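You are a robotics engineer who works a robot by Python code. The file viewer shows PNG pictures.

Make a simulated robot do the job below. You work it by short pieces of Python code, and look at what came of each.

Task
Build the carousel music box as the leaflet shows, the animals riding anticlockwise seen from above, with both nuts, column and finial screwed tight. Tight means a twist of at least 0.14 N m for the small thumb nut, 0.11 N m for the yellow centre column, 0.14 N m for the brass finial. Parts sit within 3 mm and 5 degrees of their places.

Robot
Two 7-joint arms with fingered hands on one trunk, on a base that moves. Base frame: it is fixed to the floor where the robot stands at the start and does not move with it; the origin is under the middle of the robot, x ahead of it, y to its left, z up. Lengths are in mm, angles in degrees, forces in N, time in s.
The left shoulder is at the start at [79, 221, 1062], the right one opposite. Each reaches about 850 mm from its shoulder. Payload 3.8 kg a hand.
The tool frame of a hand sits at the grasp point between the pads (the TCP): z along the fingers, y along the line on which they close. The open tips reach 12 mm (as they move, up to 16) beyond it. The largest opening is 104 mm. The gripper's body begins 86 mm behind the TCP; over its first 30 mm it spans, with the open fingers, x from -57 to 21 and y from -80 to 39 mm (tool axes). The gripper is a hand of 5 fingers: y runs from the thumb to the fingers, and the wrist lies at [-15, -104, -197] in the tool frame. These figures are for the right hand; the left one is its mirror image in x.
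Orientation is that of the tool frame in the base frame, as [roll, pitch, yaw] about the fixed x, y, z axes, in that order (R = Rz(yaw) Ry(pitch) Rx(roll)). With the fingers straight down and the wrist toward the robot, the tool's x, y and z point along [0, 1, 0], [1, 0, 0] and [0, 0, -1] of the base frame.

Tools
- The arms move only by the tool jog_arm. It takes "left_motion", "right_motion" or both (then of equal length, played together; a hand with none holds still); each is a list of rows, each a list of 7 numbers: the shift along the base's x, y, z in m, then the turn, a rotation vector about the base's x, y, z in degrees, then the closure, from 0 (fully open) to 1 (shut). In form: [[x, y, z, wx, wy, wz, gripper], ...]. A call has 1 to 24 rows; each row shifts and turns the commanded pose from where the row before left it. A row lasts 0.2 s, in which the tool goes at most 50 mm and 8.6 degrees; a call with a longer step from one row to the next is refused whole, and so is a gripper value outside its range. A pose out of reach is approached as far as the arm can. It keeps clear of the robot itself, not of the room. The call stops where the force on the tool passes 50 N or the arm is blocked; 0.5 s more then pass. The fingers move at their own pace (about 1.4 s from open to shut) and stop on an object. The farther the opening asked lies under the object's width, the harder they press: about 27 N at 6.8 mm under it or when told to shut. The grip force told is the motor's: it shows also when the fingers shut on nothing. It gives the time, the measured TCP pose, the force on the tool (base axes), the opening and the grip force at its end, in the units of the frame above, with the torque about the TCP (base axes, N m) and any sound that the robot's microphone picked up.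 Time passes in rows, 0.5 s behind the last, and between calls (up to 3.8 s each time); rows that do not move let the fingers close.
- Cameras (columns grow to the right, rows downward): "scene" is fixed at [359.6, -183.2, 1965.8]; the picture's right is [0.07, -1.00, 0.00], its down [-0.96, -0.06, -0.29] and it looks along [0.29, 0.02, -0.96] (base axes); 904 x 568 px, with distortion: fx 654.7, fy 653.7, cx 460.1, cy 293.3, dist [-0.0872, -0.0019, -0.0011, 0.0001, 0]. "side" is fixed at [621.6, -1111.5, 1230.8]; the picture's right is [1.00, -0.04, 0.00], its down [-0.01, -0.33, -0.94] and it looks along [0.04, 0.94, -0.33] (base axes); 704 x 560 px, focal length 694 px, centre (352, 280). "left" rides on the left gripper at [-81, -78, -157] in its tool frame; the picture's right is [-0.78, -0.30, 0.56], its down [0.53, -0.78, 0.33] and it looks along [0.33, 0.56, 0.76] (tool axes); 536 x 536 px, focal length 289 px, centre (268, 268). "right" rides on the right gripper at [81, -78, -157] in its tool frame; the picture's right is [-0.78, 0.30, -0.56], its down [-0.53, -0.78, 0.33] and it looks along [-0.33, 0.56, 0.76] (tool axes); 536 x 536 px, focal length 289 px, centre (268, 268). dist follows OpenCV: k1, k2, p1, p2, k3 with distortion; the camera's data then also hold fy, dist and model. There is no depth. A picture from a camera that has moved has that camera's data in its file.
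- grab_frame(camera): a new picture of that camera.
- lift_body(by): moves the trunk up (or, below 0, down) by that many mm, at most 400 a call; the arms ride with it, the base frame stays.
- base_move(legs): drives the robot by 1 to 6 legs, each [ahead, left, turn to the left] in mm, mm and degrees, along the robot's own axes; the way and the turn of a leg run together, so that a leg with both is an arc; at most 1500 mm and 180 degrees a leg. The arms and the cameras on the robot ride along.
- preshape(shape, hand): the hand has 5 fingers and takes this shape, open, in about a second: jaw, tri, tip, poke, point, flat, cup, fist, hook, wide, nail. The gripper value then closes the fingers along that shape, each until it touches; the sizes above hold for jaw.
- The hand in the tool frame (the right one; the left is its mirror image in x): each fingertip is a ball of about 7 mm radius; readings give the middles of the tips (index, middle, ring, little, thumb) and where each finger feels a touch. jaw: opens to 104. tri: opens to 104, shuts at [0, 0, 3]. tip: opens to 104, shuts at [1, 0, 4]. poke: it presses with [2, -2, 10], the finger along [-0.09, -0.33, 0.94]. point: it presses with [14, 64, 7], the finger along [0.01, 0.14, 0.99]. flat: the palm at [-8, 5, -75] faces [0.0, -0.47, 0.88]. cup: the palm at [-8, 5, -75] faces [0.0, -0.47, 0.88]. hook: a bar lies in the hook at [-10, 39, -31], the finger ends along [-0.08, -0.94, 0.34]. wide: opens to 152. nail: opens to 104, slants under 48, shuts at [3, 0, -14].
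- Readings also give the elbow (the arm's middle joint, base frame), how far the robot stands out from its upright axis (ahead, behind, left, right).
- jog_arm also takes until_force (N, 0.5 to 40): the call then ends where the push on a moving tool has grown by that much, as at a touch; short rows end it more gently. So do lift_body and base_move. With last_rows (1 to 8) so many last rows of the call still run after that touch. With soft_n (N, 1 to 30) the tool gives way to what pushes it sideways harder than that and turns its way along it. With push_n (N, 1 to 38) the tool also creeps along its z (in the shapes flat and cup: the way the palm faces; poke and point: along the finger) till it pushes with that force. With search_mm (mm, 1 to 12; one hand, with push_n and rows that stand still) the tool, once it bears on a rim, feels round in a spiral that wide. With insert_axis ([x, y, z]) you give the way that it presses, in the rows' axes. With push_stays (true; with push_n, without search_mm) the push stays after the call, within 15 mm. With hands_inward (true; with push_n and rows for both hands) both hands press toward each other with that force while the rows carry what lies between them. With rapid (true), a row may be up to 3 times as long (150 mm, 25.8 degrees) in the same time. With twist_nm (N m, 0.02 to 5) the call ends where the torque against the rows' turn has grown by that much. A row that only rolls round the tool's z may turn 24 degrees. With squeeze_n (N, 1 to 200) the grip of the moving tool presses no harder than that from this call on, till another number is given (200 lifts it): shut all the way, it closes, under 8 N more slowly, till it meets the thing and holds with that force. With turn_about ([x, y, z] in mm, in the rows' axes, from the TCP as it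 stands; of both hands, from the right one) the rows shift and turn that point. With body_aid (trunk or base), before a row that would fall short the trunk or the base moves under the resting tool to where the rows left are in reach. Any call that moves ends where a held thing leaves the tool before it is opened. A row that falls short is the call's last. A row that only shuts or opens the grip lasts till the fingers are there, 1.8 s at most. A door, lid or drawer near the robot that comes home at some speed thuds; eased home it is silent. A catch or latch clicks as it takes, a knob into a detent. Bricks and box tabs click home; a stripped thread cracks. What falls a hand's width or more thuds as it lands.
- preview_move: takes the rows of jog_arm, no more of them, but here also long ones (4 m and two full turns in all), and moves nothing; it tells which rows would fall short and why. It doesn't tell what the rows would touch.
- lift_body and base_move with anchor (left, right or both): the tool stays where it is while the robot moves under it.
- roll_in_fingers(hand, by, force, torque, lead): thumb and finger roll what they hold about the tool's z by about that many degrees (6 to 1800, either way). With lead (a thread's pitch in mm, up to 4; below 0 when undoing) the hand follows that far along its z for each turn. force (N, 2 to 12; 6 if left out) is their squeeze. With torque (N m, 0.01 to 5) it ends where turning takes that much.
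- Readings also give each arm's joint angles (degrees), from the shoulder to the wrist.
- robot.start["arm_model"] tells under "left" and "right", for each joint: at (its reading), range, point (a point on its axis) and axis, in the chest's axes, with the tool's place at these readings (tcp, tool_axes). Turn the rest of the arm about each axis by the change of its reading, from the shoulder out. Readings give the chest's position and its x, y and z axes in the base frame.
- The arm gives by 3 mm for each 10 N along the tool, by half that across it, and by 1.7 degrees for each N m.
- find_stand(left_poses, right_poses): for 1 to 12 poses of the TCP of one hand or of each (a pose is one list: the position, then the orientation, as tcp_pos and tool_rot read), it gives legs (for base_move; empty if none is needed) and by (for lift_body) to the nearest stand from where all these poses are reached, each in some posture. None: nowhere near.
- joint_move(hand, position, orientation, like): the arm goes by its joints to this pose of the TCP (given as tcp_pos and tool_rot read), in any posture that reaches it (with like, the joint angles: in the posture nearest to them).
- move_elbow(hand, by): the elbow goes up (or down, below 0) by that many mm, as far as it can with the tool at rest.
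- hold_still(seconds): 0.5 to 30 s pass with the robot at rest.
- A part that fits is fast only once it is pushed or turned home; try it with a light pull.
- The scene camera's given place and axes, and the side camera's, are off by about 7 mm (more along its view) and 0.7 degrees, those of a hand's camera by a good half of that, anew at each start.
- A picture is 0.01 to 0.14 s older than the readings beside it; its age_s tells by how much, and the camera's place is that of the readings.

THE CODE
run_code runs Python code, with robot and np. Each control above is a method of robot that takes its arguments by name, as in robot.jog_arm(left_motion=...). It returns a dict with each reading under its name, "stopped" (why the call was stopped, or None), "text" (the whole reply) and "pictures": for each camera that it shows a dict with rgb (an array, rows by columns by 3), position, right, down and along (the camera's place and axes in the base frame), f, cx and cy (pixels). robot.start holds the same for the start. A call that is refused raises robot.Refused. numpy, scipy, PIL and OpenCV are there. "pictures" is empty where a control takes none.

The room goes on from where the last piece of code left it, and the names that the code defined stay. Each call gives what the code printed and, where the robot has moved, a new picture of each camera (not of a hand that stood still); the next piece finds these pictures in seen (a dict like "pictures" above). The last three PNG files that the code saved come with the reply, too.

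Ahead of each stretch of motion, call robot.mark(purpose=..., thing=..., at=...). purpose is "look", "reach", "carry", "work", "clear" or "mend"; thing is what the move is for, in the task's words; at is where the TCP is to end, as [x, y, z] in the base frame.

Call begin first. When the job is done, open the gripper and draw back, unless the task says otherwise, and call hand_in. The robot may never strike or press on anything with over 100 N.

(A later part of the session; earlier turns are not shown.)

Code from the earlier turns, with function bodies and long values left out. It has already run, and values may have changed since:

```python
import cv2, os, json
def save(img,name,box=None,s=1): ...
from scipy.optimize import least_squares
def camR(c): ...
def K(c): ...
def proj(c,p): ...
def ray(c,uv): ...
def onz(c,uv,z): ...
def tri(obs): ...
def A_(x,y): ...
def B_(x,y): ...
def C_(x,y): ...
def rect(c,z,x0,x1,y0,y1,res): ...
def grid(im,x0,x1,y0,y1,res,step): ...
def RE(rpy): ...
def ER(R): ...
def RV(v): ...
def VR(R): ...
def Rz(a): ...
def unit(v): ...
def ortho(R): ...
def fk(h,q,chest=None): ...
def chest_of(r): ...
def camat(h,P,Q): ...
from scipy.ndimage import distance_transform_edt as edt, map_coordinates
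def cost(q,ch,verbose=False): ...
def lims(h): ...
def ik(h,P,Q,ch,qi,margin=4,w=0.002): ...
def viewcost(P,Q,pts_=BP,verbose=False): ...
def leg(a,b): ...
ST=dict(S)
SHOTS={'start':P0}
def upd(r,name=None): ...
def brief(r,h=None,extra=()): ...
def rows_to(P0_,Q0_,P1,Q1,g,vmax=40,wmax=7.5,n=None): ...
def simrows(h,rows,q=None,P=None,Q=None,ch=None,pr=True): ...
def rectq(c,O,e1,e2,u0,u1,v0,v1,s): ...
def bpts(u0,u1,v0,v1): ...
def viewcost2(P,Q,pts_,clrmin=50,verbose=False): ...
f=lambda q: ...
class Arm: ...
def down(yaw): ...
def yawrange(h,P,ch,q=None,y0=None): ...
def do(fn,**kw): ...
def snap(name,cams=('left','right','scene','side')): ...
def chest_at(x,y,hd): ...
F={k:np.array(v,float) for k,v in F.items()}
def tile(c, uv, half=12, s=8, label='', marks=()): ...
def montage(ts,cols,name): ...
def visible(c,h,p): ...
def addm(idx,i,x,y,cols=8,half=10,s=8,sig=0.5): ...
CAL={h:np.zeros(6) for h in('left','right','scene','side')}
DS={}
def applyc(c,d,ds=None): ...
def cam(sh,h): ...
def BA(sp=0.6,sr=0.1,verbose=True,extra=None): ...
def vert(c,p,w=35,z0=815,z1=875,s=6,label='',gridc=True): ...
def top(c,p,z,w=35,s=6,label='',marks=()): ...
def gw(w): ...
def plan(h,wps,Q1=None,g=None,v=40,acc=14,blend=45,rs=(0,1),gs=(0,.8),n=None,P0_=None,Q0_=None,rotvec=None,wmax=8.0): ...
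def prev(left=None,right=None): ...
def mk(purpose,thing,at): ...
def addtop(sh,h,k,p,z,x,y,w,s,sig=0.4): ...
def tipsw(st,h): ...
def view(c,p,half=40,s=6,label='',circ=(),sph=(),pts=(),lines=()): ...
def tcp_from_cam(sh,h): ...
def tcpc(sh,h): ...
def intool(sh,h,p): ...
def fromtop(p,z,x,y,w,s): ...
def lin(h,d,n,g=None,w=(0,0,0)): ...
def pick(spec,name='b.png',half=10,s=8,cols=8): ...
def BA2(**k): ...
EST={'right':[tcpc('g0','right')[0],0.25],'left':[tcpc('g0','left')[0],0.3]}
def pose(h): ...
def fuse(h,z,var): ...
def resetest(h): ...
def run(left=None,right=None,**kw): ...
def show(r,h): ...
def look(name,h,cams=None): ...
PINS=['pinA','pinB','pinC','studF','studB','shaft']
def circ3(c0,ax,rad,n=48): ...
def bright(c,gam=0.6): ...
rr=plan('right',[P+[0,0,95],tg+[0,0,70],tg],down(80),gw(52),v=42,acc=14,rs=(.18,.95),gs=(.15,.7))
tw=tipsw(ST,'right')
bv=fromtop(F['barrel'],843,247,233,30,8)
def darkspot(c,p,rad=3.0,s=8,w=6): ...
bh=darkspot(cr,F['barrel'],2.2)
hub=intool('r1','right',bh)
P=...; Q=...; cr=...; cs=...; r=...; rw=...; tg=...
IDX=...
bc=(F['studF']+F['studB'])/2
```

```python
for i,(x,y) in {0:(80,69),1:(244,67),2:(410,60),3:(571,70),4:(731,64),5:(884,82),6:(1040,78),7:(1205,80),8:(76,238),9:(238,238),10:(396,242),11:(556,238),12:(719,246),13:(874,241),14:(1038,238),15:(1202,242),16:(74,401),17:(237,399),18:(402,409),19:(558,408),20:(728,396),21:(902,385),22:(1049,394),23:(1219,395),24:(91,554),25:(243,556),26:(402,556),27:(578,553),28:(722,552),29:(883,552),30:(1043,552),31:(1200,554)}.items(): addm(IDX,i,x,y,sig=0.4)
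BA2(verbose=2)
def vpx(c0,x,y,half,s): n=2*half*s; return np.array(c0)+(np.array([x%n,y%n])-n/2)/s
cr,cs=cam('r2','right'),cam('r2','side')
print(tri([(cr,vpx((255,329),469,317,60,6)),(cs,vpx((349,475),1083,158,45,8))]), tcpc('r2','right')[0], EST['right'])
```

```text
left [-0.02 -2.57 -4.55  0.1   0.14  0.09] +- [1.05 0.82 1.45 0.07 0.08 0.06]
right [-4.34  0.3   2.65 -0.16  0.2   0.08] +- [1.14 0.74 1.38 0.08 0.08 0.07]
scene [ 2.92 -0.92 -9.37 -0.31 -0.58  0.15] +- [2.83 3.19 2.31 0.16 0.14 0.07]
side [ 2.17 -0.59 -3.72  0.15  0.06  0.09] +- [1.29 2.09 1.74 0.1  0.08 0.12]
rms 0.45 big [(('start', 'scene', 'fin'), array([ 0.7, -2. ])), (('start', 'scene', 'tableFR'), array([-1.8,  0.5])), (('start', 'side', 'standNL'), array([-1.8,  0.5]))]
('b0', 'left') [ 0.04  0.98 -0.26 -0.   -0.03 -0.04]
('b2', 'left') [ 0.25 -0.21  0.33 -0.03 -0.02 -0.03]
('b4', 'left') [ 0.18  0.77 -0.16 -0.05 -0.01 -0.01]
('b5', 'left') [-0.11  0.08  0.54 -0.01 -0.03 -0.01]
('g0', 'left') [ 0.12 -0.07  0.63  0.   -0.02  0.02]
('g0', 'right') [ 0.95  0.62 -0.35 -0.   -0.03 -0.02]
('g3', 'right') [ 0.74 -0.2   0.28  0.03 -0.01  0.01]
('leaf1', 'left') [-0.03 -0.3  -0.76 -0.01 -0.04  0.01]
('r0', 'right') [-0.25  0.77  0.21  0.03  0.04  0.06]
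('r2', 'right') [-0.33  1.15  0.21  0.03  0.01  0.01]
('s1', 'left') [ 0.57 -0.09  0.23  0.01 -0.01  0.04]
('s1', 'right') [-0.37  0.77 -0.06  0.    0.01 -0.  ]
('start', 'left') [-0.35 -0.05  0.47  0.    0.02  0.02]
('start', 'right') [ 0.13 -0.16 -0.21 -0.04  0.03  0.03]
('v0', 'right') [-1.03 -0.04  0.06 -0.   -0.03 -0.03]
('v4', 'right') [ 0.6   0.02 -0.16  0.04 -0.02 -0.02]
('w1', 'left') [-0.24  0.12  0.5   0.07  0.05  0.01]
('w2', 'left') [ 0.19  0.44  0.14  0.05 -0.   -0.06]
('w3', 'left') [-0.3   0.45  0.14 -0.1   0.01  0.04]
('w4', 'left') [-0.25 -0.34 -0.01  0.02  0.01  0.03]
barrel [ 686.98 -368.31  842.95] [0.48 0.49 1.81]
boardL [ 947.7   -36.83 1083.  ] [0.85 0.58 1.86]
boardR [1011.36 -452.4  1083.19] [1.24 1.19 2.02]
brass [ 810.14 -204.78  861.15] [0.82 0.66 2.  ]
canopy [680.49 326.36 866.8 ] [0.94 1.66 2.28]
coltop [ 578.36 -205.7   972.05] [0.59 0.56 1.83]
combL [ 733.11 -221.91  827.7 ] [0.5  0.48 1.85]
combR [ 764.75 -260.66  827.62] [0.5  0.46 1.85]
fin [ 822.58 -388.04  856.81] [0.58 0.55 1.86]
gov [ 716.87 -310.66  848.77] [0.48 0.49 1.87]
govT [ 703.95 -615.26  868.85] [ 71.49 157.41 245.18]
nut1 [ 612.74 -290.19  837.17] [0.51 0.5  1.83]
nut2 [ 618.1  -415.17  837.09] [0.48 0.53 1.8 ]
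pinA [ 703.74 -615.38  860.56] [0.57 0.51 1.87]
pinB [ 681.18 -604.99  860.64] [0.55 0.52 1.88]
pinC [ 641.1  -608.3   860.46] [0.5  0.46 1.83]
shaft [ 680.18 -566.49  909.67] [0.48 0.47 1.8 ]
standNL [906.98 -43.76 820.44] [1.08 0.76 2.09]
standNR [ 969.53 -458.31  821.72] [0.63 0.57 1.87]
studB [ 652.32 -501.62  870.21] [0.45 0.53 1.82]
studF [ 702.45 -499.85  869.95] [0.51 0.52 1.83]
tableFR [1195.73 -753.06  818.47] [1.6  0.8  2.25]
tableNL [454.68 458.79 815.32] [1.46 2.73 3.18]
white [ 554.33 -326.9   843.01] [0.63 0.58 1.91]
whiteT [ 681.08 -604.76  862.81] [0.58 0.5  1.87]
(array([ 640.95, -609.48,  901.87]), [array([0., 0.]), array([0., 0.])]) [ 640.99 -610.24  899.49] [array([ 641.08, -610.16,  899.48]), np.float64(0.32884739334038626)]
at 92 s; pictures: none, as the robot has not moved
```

```python
rw=lin('right',[0.2,0.8,-10],2)+lin('right',[0,0,-33],8)
r=run(right=rw,until_force=4)
cr,cs=look('r3','right'); P,Q=tcpc('r3','right'); hw=P+Q@hub; print(hw)
cc=[(F['pinC']+[0,0,2.2],18),(F['pinC']+[0,0,2.2],2.2),(F['pinC']-[0,0,14.5],24.5)]
montage([view(cr,F['pinC'],60,6,'r',circ=cc,pts=[F['whiteT']]),view(cs,F['pinC'],45,8,'s',circ=cc,pts=[F['whiteT']])],2,'a.png')
```

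```text
t94.2 right [641.6, -608.0, 876.5] [-179.8, 0.0, 41.9] F [0.5, -1.4, -0.2] M [-0.04, -0.03, 0.02] w 28.4 g 11.7 | stop: stopped in row 8 (right hand): the force on the tool changed by as much as was asked; the commanded pose now lies on the row's line, as far along as the tool got
   tips [9.4, 21.2, 3.6] [-8.9, 19.8, 3.6] [0.6, -23.7, 2.5] q [80.1, 47.4, -89.3, 117.8, 42.0, -102.7, 116.4] elb [426.3, -838.8, 1111.5]
   * right_touch : [[8.4, 15.7, 4.1], [-6.4, 16.3, 3.1], None, None, [0.0, -18.6, 2.7]]
   est [ 641.6 -608.   876.5] 0.89
[ 642.13 -608.3   878.37]
at 94 s; pictures: scene, right, side, a.png
```

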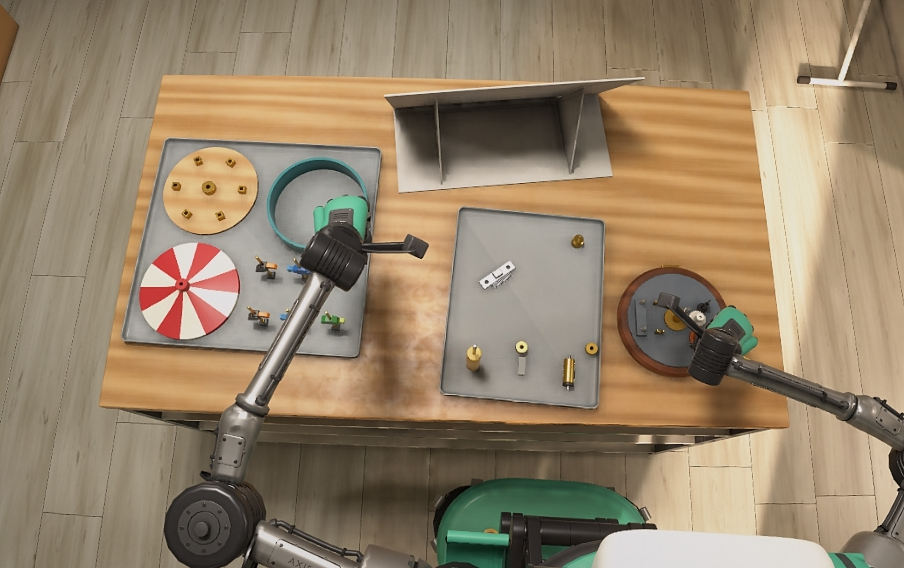

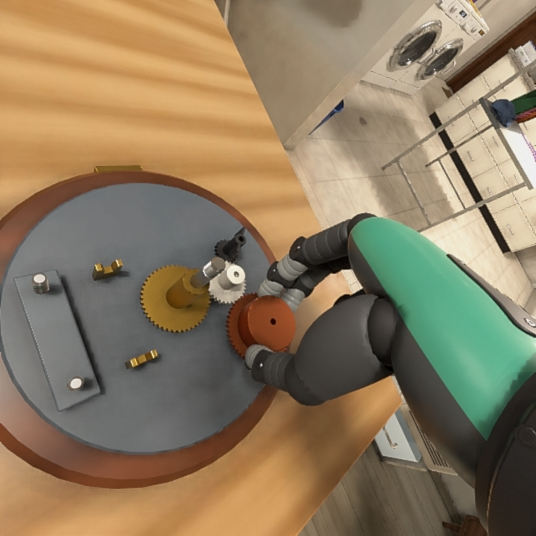

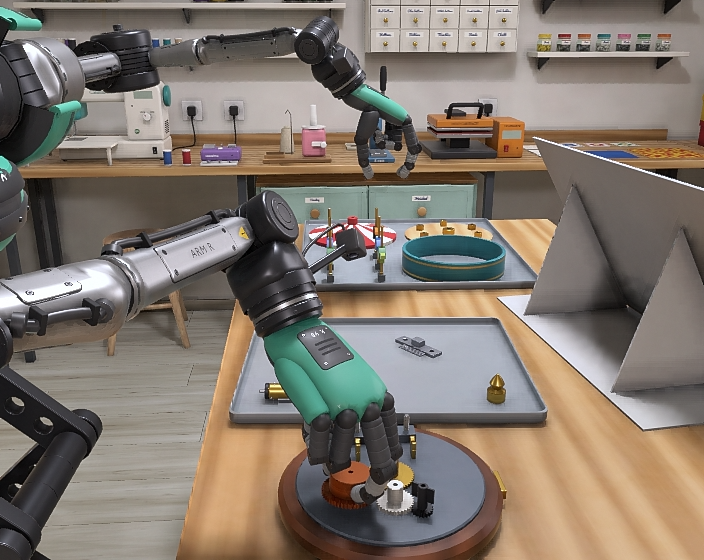

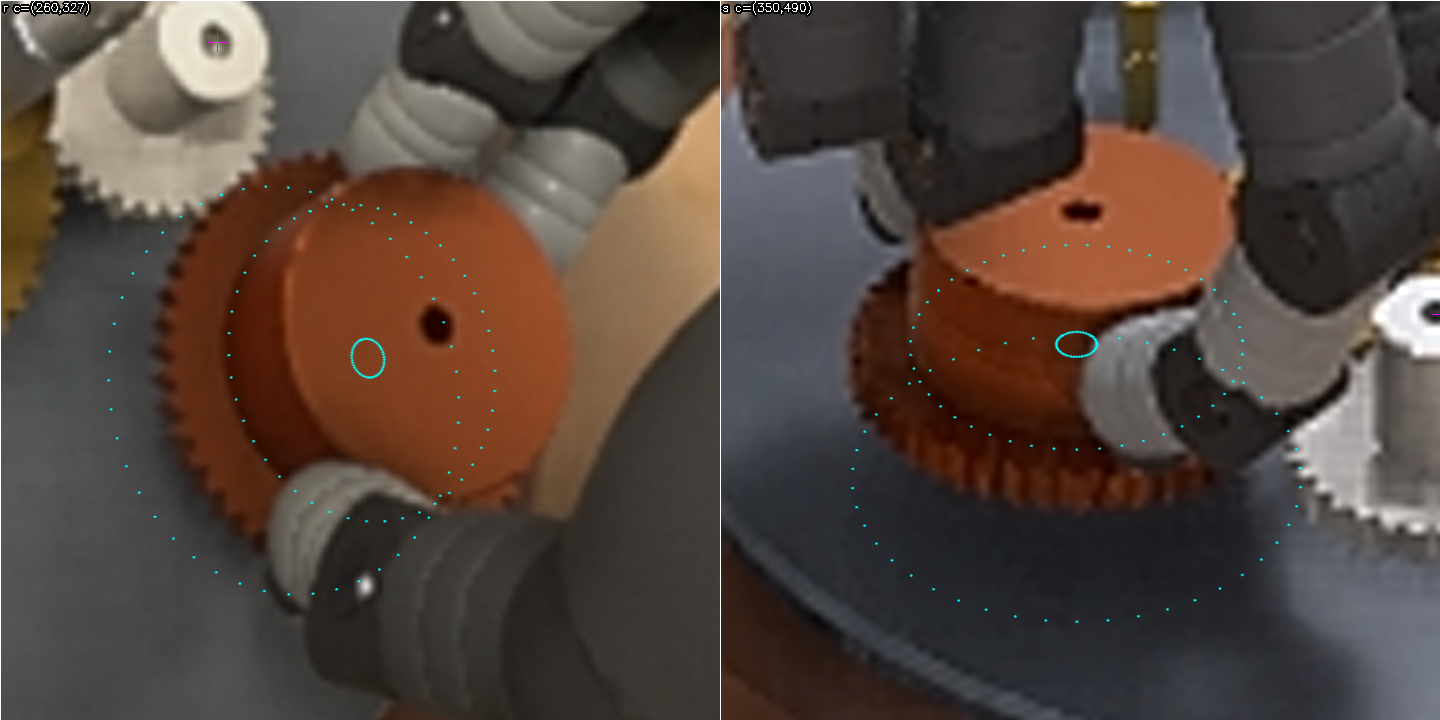

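```python
def edgefit(cams,model,x0,sig,iters=3,rng_=2.5,verbose=True):
    # model(x)-> list of (camindex, Nx3 polyline); moves the lines onto the nearest colour edges
    x=np.array(x0,float); ims=[cv2.GaussianBlur(c['rgb'].astype(np.float32),(0,0),0.6) for c in cams]
    for it in range(iters):
        T_=[]
        for ci,Pl in model(x):
            uv=np.atleast_2d(proj(cams[ci],Pl)); t=np.gradient(uv,axis=0); nrm=np.stack([t[:,1],-t[:,0]],1); nrm/=np.linalg.norm(nrm,axis=1)[:,None]+1e-9
            ss=np.arange(-rng_,rng_+.01,.1); S_=uv[:,None]+ss[None,:,None]*nrm[:,None]
            def smp(d): 
                q=S_+d*nrm[:,None]; return np.stack([map_coordinates(ims[ci][:,:,k],[q[...,1],q[...,0]],order=3,mode='nearest') for k in range(3)],-1)
            g=np.linalg.norm(smp(.5)-smp(-.5),axis=-1); j=(g*np.exp(-ss**2/(2*(rng_*.9)**2))).argmax(1)
            for _ in range(8):
                ar=np.arange(len(j)); j=np.where(g[ar,np.minimum(j+1,len(ss)-1)]>g[ar,j],j+1,np.where(g[ar,np.maximum(j-1,0)]>g[ar,j],j-1,j))
            gm=g[np.arange(len(j)),j]; ok=(j>0)&(j<len(ss)-1)&(gm>5)
            T_.append((uv+ss[j][:,None]*nrm,nrm,ok*np.minimum(1,gm/15)))
        def f(y):
            o=[(((np.atleast_2d(proj(cams[ci],Pl))-tt)*nn).sum(1)*ww)/0.4 for (ci,Pl),(tt,nn,ww) in zip(model(y),T_)]
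            return np.concatenate(o+[(y-x0)/np.array(sig)])
        rr_=least_squares(f,x,loss='cauchy'); x=rr_.x
    if verbose:
        sg=np.sqrt(np.diag(np.linalg.inv(rr_.jac.T@rr_.jac+1e-9*np.eye(len(x))))); print('fit',x,'+-',sg,'med res',np.median(np.abs(rr_.fun))*.4)
    return x
def arc(c0,ax,rad,a0,a1,n=None):
    ax=unit(ax); e=unit(np.array([1.,0,0])-ax*ax[0]); f=np.cross(ax,e); a=np.radians(np.linspace(a0,a1,n or max(5,int(abs(a1-a0)*rad/60))))
    return np.array(c0)+rad*(np.cos(a)[:,None]*e+np.sin(a)[:,None]*f)
tp,_=tri([(cr,vpx((260,327),436,324,60,6)),(cs,vpx((350,490),1081,210,45,8))]); print(tp,_)
def mdl(x):
    ax=unit([x[3],x[4],1]); t=x[:3]
    return [(0,arc(t,ax,18,-170,110)),(0,arc(t,ax,2.25,0,360,14)),(1,arc(t,ax,18,-165,-50)),(1,arc(t,ax,18,20,85)),(1,arc(t,ax,2.25,0,360,10)),(0,arc(t-16*ax,ax,18,20,100))]
x=edgefit([cr,cs],mdl,[*tp,0,0.05],[2,2,2,.1,.1]); ax=unit([x[3],x[4],1]); print('bottom',x[:3]-20*ax,'pin',F['pinC'])
L=[circ3(x[:3],ax,18),circ3(x[:3]-16*ax,ax,18),circ3(x[:3]-16*ax,ax,24.5),circ3(x[:3]-20*ax,ax,24.5)]
montage([view(bright(cr),F['pinC']+[0,0,10],45,8,'r',lines=L,pts=[F['whiteT']]),view(bright(cs),F['pinC']+[0,0,8],36,10,'s',lines=L,pts=[F['whiteT']])],2,'a.png')
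```

```text
[ 641.98 -607.08  878.8 ] [array([0.2, 0.5]), array([0.4, 0. ])]
fit [ 642.22 -607.1   878.39    0.07    0.04] +- [0.07 0.06 0.06 0.01 0.  ] med res 0.20392887941815446
bottom [ 640.78 -607.96  858.46] pin [ 641.1  -608.3   860.46]
at 94 s; pictures: a.png
```

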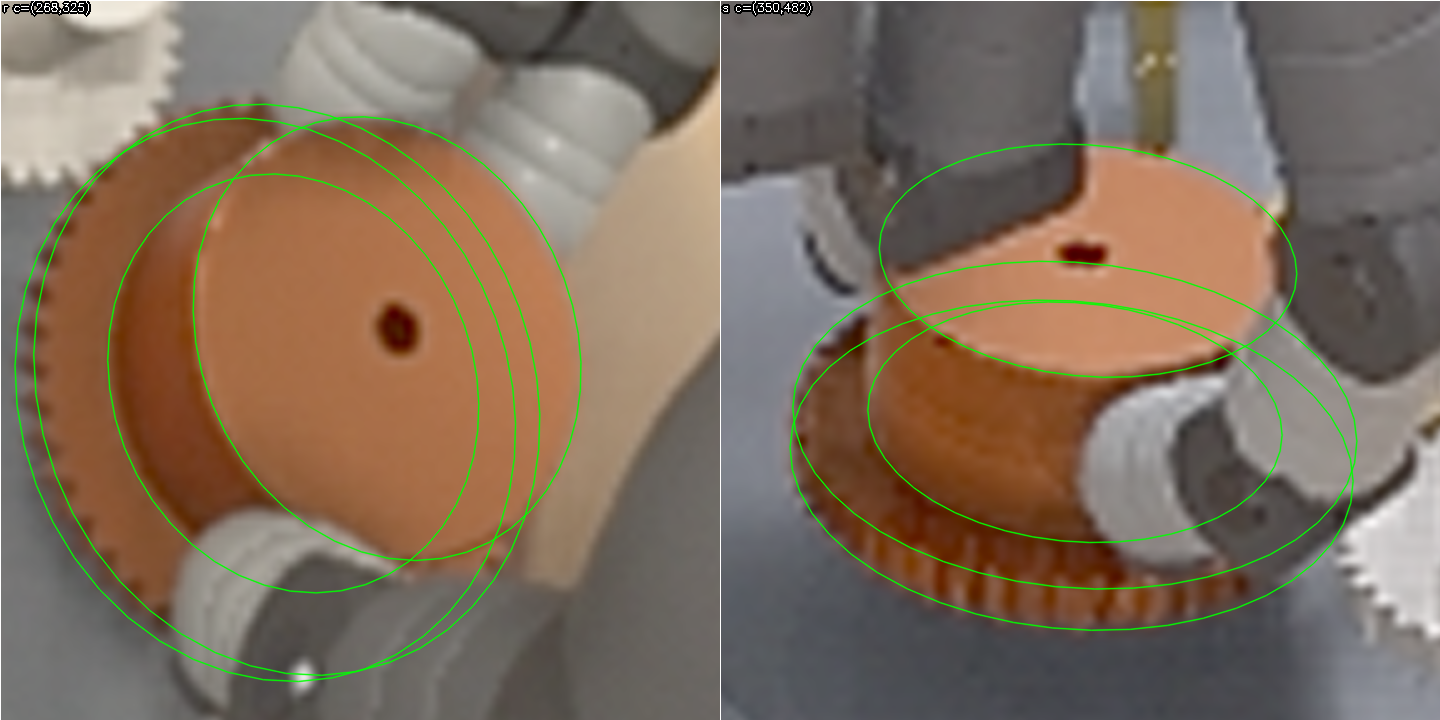

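```python
w=np.degrees(np.cross(unit([0.05,0.04,1]),[0,0,1])); P,Q=pose('right'); piv=np.array([641,-608.2,858.5])
d=piv+RV(w)@(P-piv)-P+[0,-0.2,0.5]; print(d,w)
rw=lin('right',d,2,w=w)+lin('right',[0,0,-21],7)
r=run(right=rw,until_force=5)
cr,cs=look('r4','right'); P,Q=tcpc('r4','right'); hw=P+Q@hub; print(hw)
montage([view(cr,F['pinC'],60,6,'r',circ=cc,pts=[F['whiteT']]),view(cs,F['pinC'],45,8,'s',circ=cc,pts=[F['whiteT']])],2,'a.png')
```

```text
[-0.88 -0.91  0.5 ] [ 2.29 -2.86  0.  ]
t95.6 right [640.0, -609.4, 877.3] [179.9, -3.7, 42.0] F [0.4, -1.4, -0.4] M [-0.01, 0.03, 0.02] w 27.1 g 11.9 | stop: stopped in row 5 (right hand): the force on the tool changed by as much as was asked; the commanded pose now lies on the row's line, as far along as the tool got
   tips [9.4, 21.2, 3.6] [-9.3, 20.3, 4.2] [0.6, -23.7, 2.5] q [79.0, 50.0, -88.9, 120.6, 39.7, -100.3, 118.5] elb [416.6, -847.1, 1110.4]
   * right_touch : [[7.6, 16.2, 4.2], [-6.5, 15.9, 4.3], None, None, [-0.2, -18.4, 3.1]]
   est [ 640.  -609.4  877.3] 0.89
[ 641.18 -609.97  879.19]
at 96 s; pictures: scene, right, side, a.png
```

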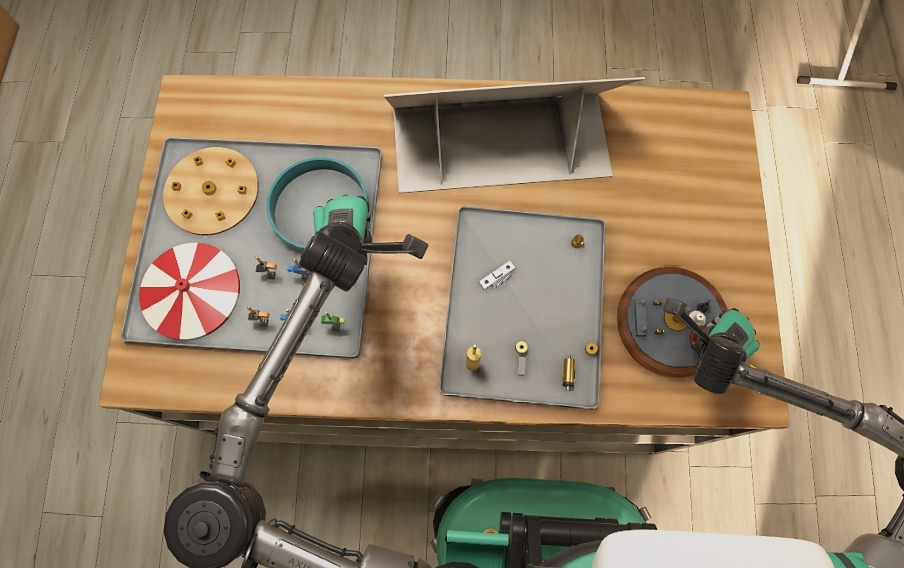

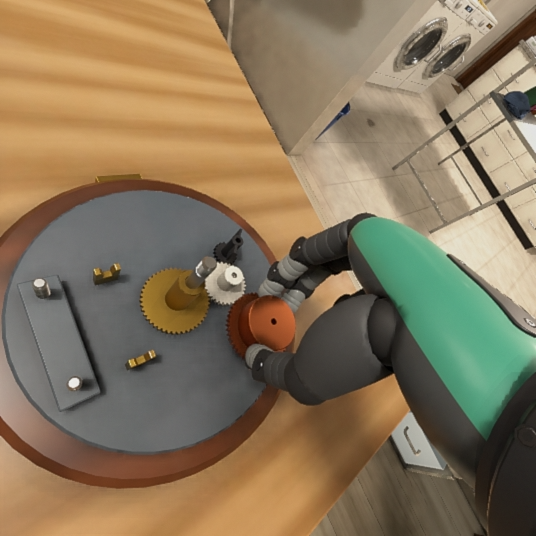

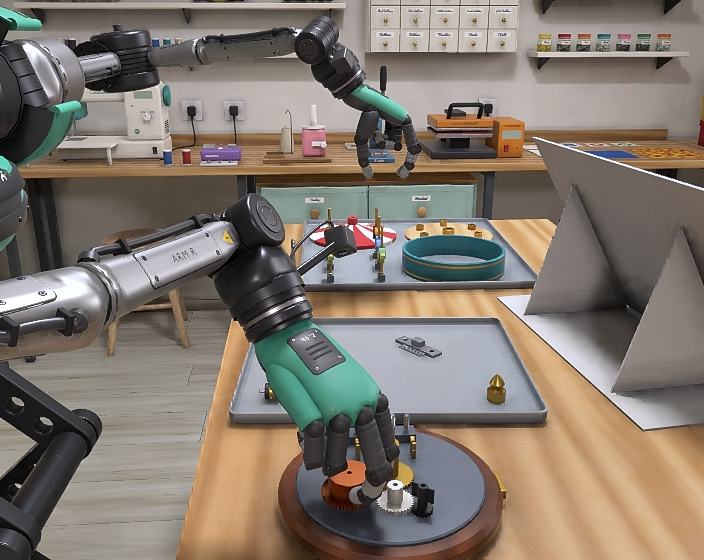

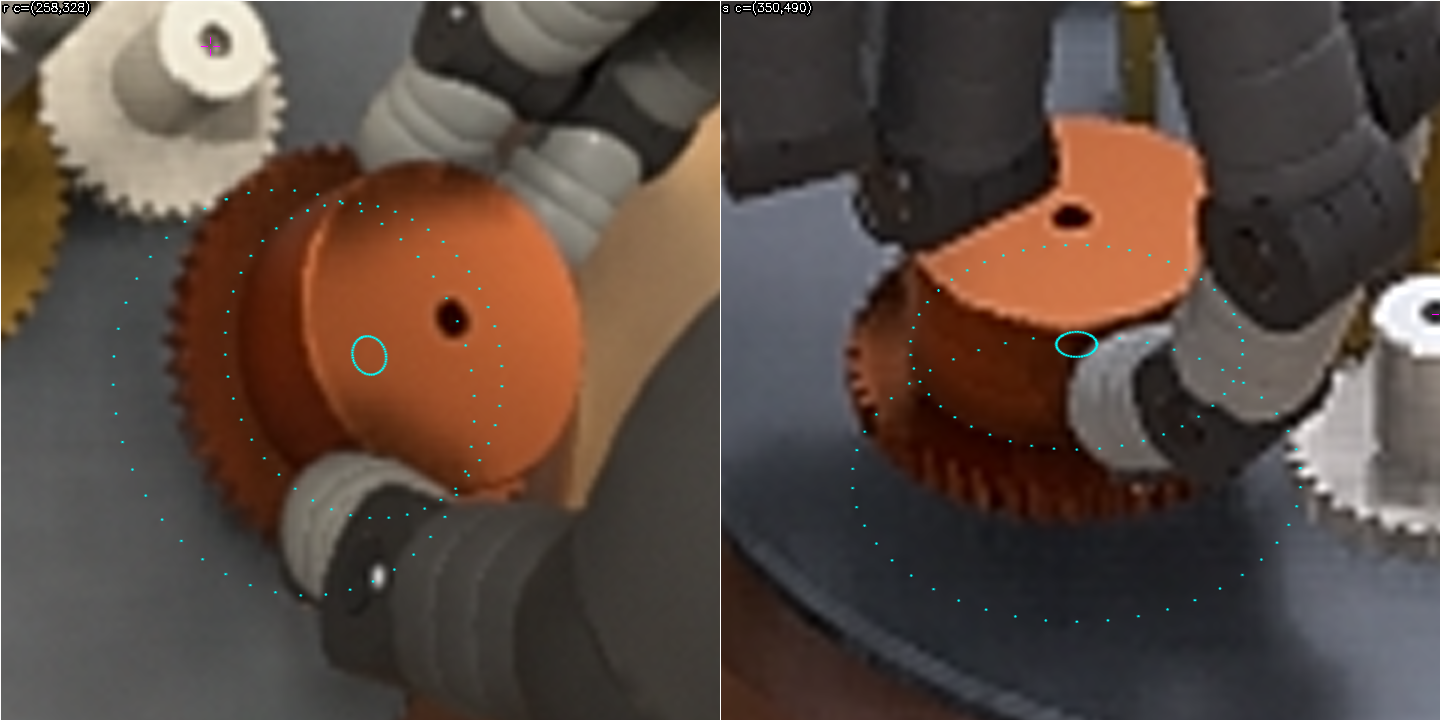

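```python
def refcam(sh,h,picks,sig=0.35):
    # shift the hand camera so that known points land on the picked pixels
    d0=DS[(sh,h)].copy()
    def f(d):
        c=applyc(SHOTS[sh][h],CAL[h],d); return np.r_[np.concatenate([(proj(c,p)-uv)/sig for p,uv in picks]),(d-d0)/np.array([.6]*3+[.08]*3)]
    r_=least_squares(f,d0); DS[(sh,h)]=r_.x; print('refcam shift',r_.x-d0,'res',(r_.fun[:-6]*sig).round(1)); return cam(sh,h)
IDX=pick([('r4','right',['whiteT','govT','shaft','studF','studB']),('r3','right',['whiteT','shaft','studB'])])
tp,_=tri([(cr,vpx((258,328),452,317,60,6)),(cs,vpx((350,490),1071,216,45,8))]); print(tp,_)
x=edgefit([cr,cs],mdl,[*tp,0,0.0],[.5,.5,.5,.1,.1]); ax=unit([x[3],x[4],1]); print('bottom',x[:3]-20*ax,'pin',F['pinC'])
L=[circ3(x[:3],ax,18),circ3(x[:3]-16*ax,ax,18),circ3(x[:3]-16*ax,ax,24.5),circ3(x[:3]-20*ax,ax,24.5)]
montage([view(bright(cr),F['pinC']+[0,0,10],45,8,'r',lines=L,pts=[F['whiteT']]),view(bright(cs),F['pinC']+[0,0,8],36,10,'s',lines=L,pts=[F['whiteT']])],2,'a.png')
```

```text
[ 640.88 -609.32  879.65] [array([0.2, 0.5]), array([ 0.4, -0. ])]
fit [ 641.03 -609.21  879.15   -0.01   -0.03] +- [0.07 0.06 0.07 0.01 0.  ] med res 0.21420819712676803
bottom [ 641.2  -608.65  859.16] pin [ 641.1  -608.3   860.46]
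at 96 s; pictures: b.png, a.png
```

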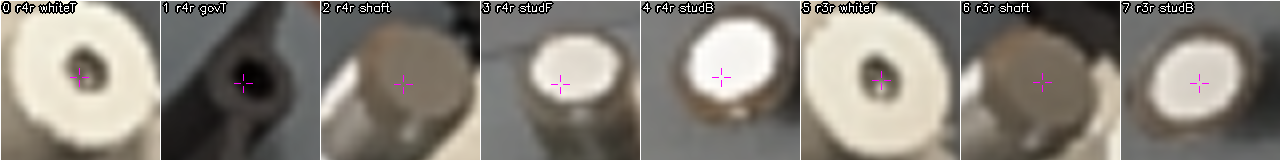

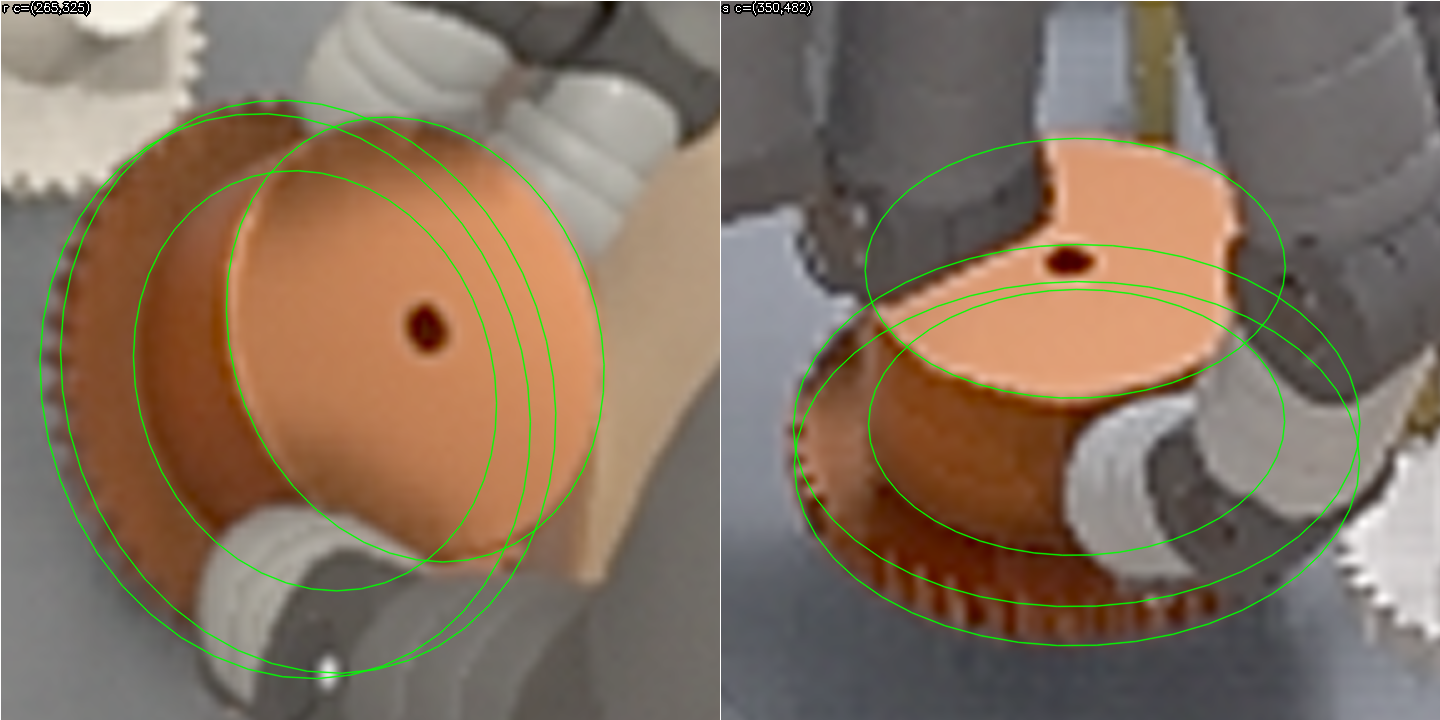

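```python
def ipx(idx,i,x,y,half=10,s=8): n=2*half*s; return idx[i][3]+np.array([x%n-n/2,y%n-n/2])/s
cr=refcam('r4','right',[(F[IDX[i][2]],ipx(IDX,i,*xy)) for i,xy in {0:(87,70),2:(413,74),3:(575,67),4:(732,60)}.items()])
tp,_=tri([(cr,vpx((258,328),452,317,60,6)),(cs,vpx((350,490),1071,216,45,8))]); print(tp,_)
x=edgefit([cr,cs],mdl,[*tp,0,0.0],[.3,.3,.3,.1,.1]); ax=unit([x[3],x[4],1]); print('bottom',x[:3]-20*ax,'pin',F['pinC'])
print(onz(cs,vpx((349,475),1084,481,45,8),860.46))
```

```text
refcam shift [-0.46  0.66 -0.22  0.03  0.04  0.07] res [-0.1 -0.1 -0.  -0.2 -0.1  0.3  0.1  0. ]
[ 640.67 -608.71  879.23] [array([0.1, 0.2]), array([ 0.2, -0. ])]
fit [ 640.64 -608.5   878.87   -0.01   -0.03] +- [0.07 0.06 0.07 0.01 0.  ] med res 0.20250042812101393
bottom [ 640.75 -607.92  858.88] pin [ 641.1  -608.3   860.46]
[ 641.09 -608.3   860.46]
at 96 s; pictures: none, as the robot has not moved
```

```python
rw=lin('right',[0.4,-0.8,0.3],1)+lin('right',[0,0,-21],7)
r=run(right=rw,until_force=5)
if ST['right_tcp_pos'][2]>870:
    r=run(right=[[0]*6+[1.0]]*3,push_n=6,search_mm=2,insert_axis=[0,0,-1]); print(r['text'][-600:])
cr,cs=look('r5','right')
montage([view(cr,F['pinC'],60,6,'r',circ=cc,pts=[F['whiteT']]),view(cs,F['pinC'],45,8,'s',circ=cc,pts=[F['whiteT']])],2,'a.png')
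```

```text
t97.9 right [642.1, -608.0, 860.9] [179.8, -3.6, 42.0] F [0.2, 0.1, 0.3] M [-0.01, -0.01, 0.02] w 27.5 g 11.9 | stop: stopped in row 8 (right hand): the force on the tool changed by as much as was asked; the commanded pose now lies on the row's line, as far along as the tool got
   tips [8.7, 20.5, 3.6] [-9.3, 20.3, 4.2] [0.1, -22.8, 2.6] q [77.2, 49.4, -89.7, 119.3, 37.7, -98.9, 119.0] elb [412.4, -845.6, 1099.6]
   * right_touch : [[7.7, 16.2, 4.1], [-7.4, 16.0, 4.6], None, None, [0.5, -17.8, 2.9]]
   est [ 642.1 -608.   860.9] 0.89
at 98 s; pictures: scene, right, side, a.png
```

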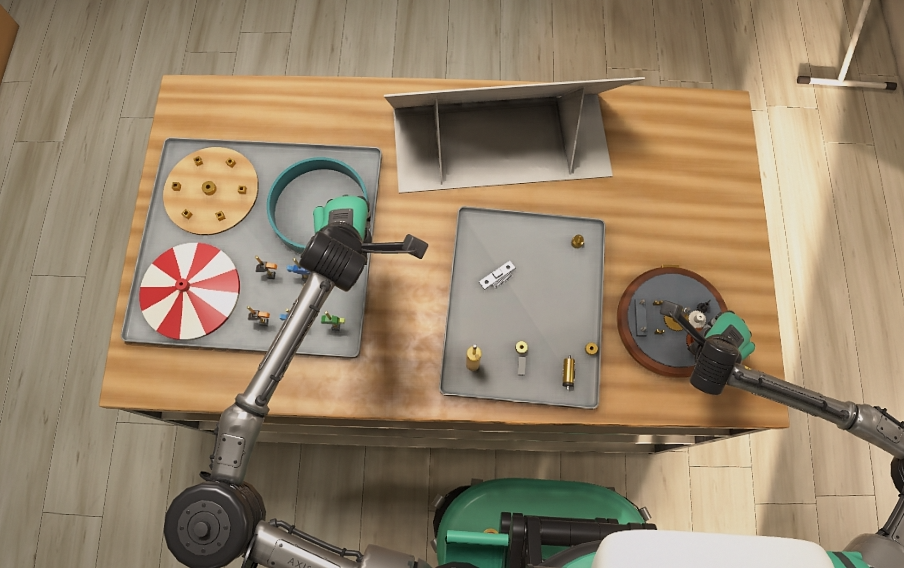

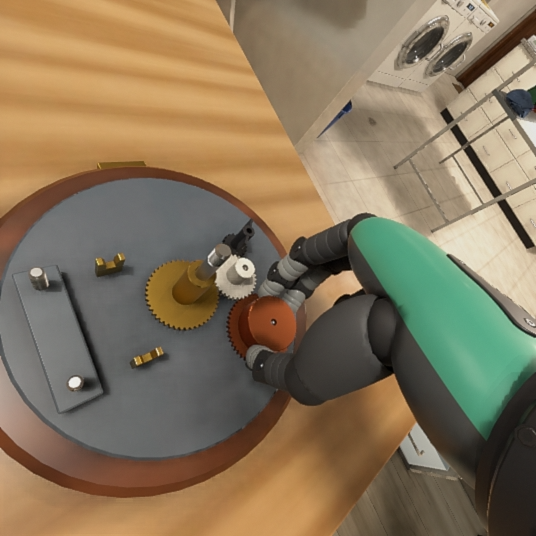

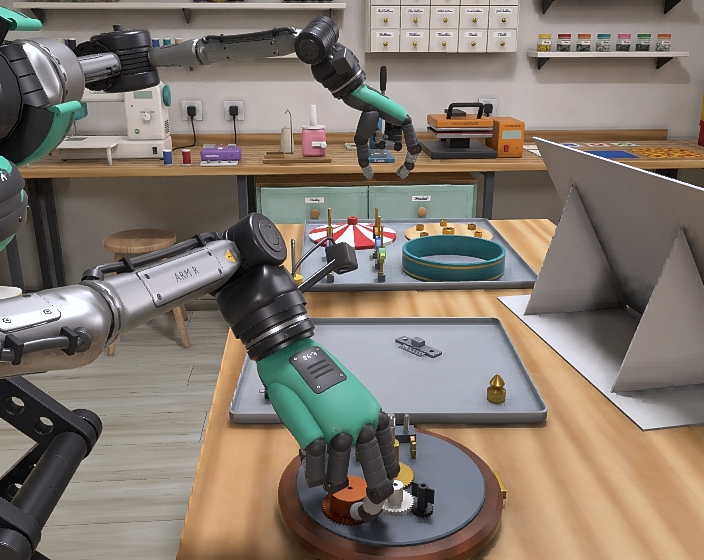

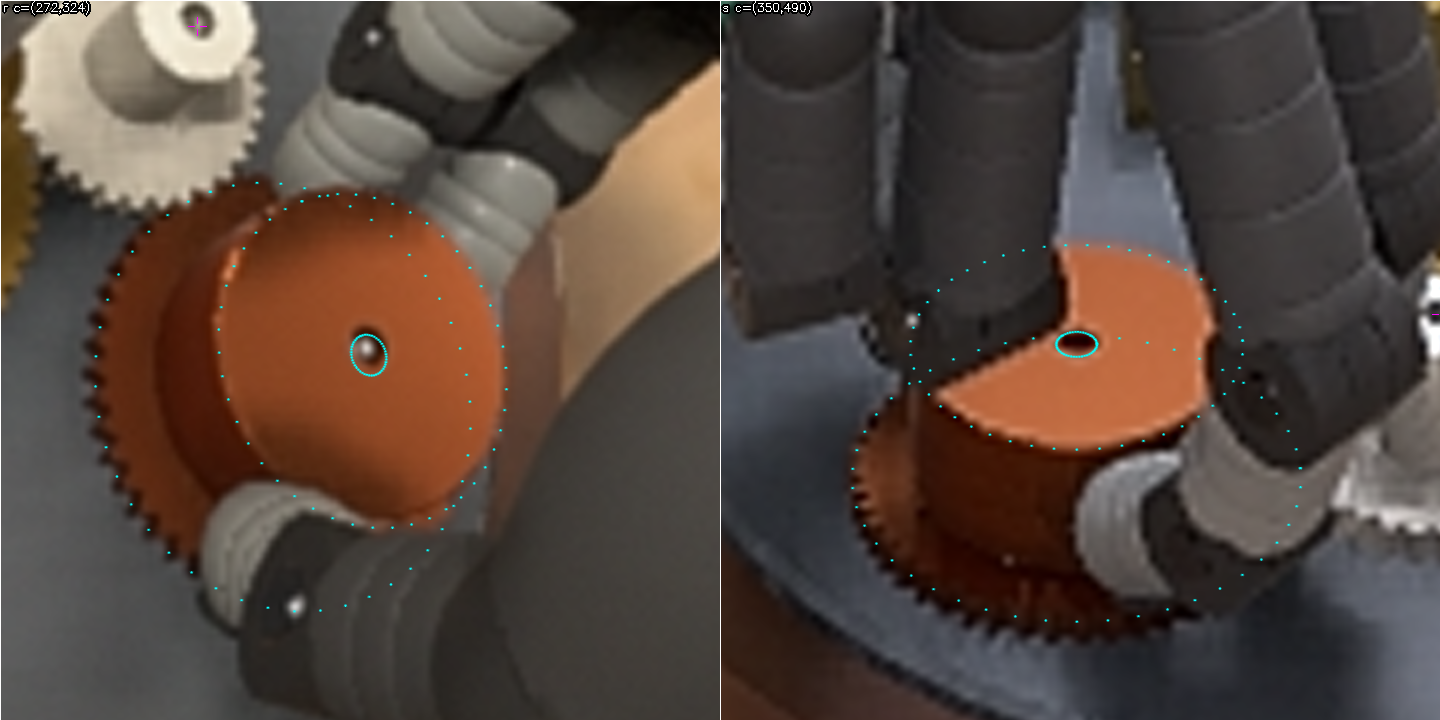

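```python
cy0=np.array([574,-378,834.]); crd=np.array([678.5,-531,855.])
ts=[top(cam('v0','right'),cy0,834,60,4,'v0'),top(cam('v1','right'),cy0,834,60,4,'v1'),top(cam('g0','right'),cy0,834,60,4,'g0'),top(cam('w4','scene'),cy0,834,60,4,'scene'),view(cam('v2','side'),cy0,40,6,'side',pts=[cy0]),top(cam('v2','right'),cy0,834,60,4,'v2')]
montage(ts,3,'a.png')
ts=[]
for sh,h in[('g3','right'),('v4','right'),('r5','right'),('b5','left'),('w2','side'),('g2','right')]:
    ts.append(view(cam(sh,h),crd,60 if h!='side' else 40,4 if h!='side' else 6,sh,pts=[crd+[26,1,0],crd-[26,1,0]]))
montage(ts,3,'b.png')
```

```text
at 98 s; pictures: a.png, b.png
```

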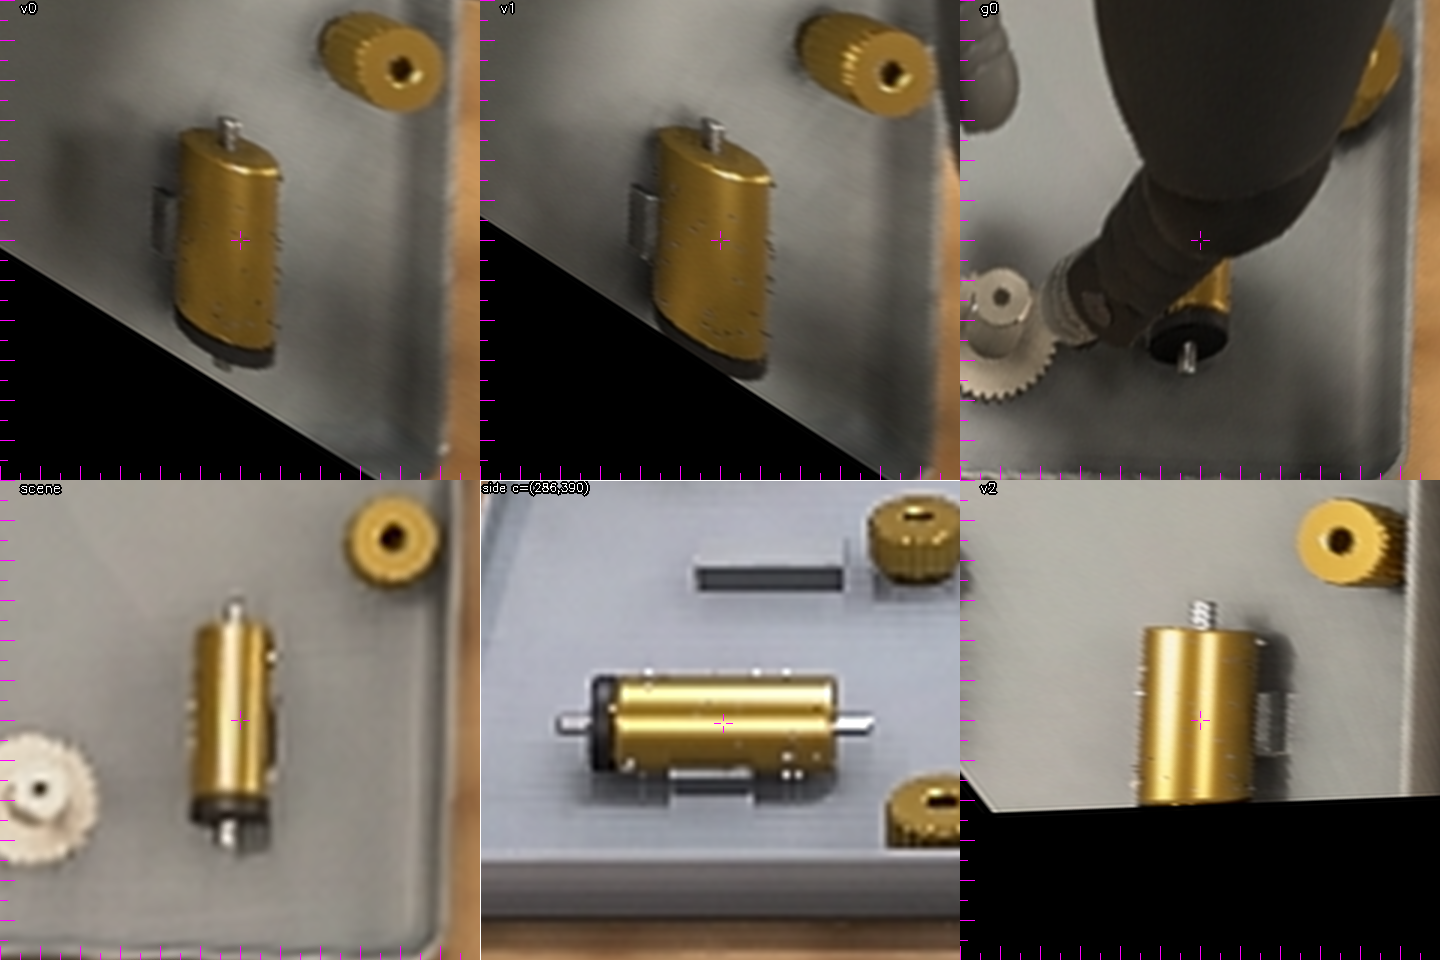

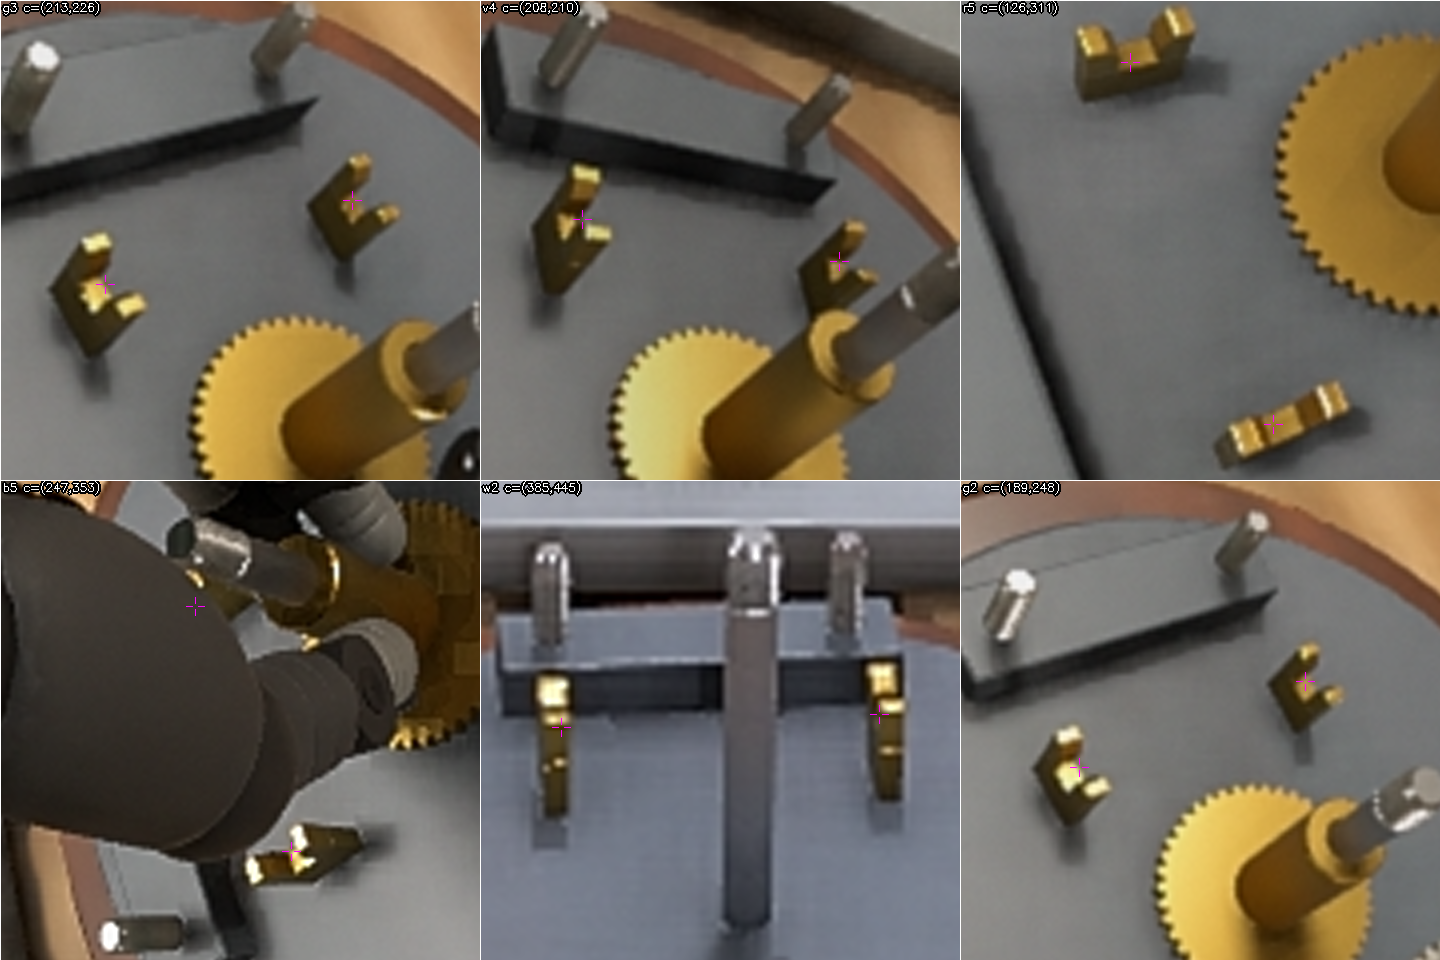

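```python
V={'g3':(213,226),'v4':(208,210),'r5':(126,311),'g2':(189,248)}
pk={'bS':dict(g3=(97,242),v4=(587,172),r5=(1246,434),g2=(1069,735)),'bH':dict(g3=(131,303),v4=(598,232),r5=(1332,398),g2=(1097,787)),'b0':dict(g3=(95,293),v4=(567,222),r5=(1285,420),g2=(1071,776)),
'fS':dict(g3=(360,161),v4=(855,228),r5=(1092,34),g2=(1309,650)),'fH':dict(g3=(389,211),v4=(868,275),r5=(1178,15),g2=(1333,692)),'f0':dict(g3=(351,211),v4=(835,268),r5=(1136,52),g2=(1305,692))}
CR={}
for k,d in pk.items():
    CR[k],e=tri([(cam(sh,'right'),vpx(V[sh],*xy,60,4)) for sh,xy in d.items()]); print(k,CR[k],np.abs(e).max())
def tob(sh,h,x,y): c=cam(sh,h); return c,proj(c,fromtop(cy0,834,x,y,60,4))
csd=cam('v2','side')
axF,e=tri([(csd,vpx((286,390),873,723,40,6)),tob('w4','scene',236,600),tob('v0','right',228,119),tob('v2','right',1203,602)]); print(axF,e)
axB,e=tri([(csd,vpx((286,390),556,723,40,6)),tob('w4','scene',227,849),tob('g0','right',1187,374)]); print(axB,e)
cm=(F['combL']+F['combR'])/2
ts=[top(cam(sh,h),cm,827.7,45,5,sh) for sh,h in[('v0','right'),('v1','right'),('b0','left')]]+[top(cam(sh,h),cm,836,45,5,sh+' 836') for sh,h in[('v1','right'),('r0','right'),('b3','left')]]
montage(ts,3,'a.png')
ts=[top(cam(sh,h),[560,-378,836],836,60,4,sh) for sh,h in[('g0','right'),('g1','right'),('w4','scene')]]
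montage(ts,3,'b.png')
```

```text
bS [ 651.6  -527.37  860.77] 1.6
bH [ 651.94 -537.97  860.57] 1.2
b0 [ 651.14 -532.85  853.99] 3.1
fS [ 706.37 -525.3   860.  ] 2.2
fH [ 706.69 -535.68  860.21] 2.1
f0 [ 705.25 -531.09  852.94] 2.3
[ 603.73 -376.82  832.57] [array([0. , 0.1]), array([-0.2,  0.3]), array([ 0.3, -0.7]), array([ 0.2, -0.2])]
[ 541.23 -375.04  833.04] [array([ 0.4, -0. ]), array([0.1, 0.4]), array([ 0.2, -0.3])]
at 98 s; pictures: a.png, b.png
```

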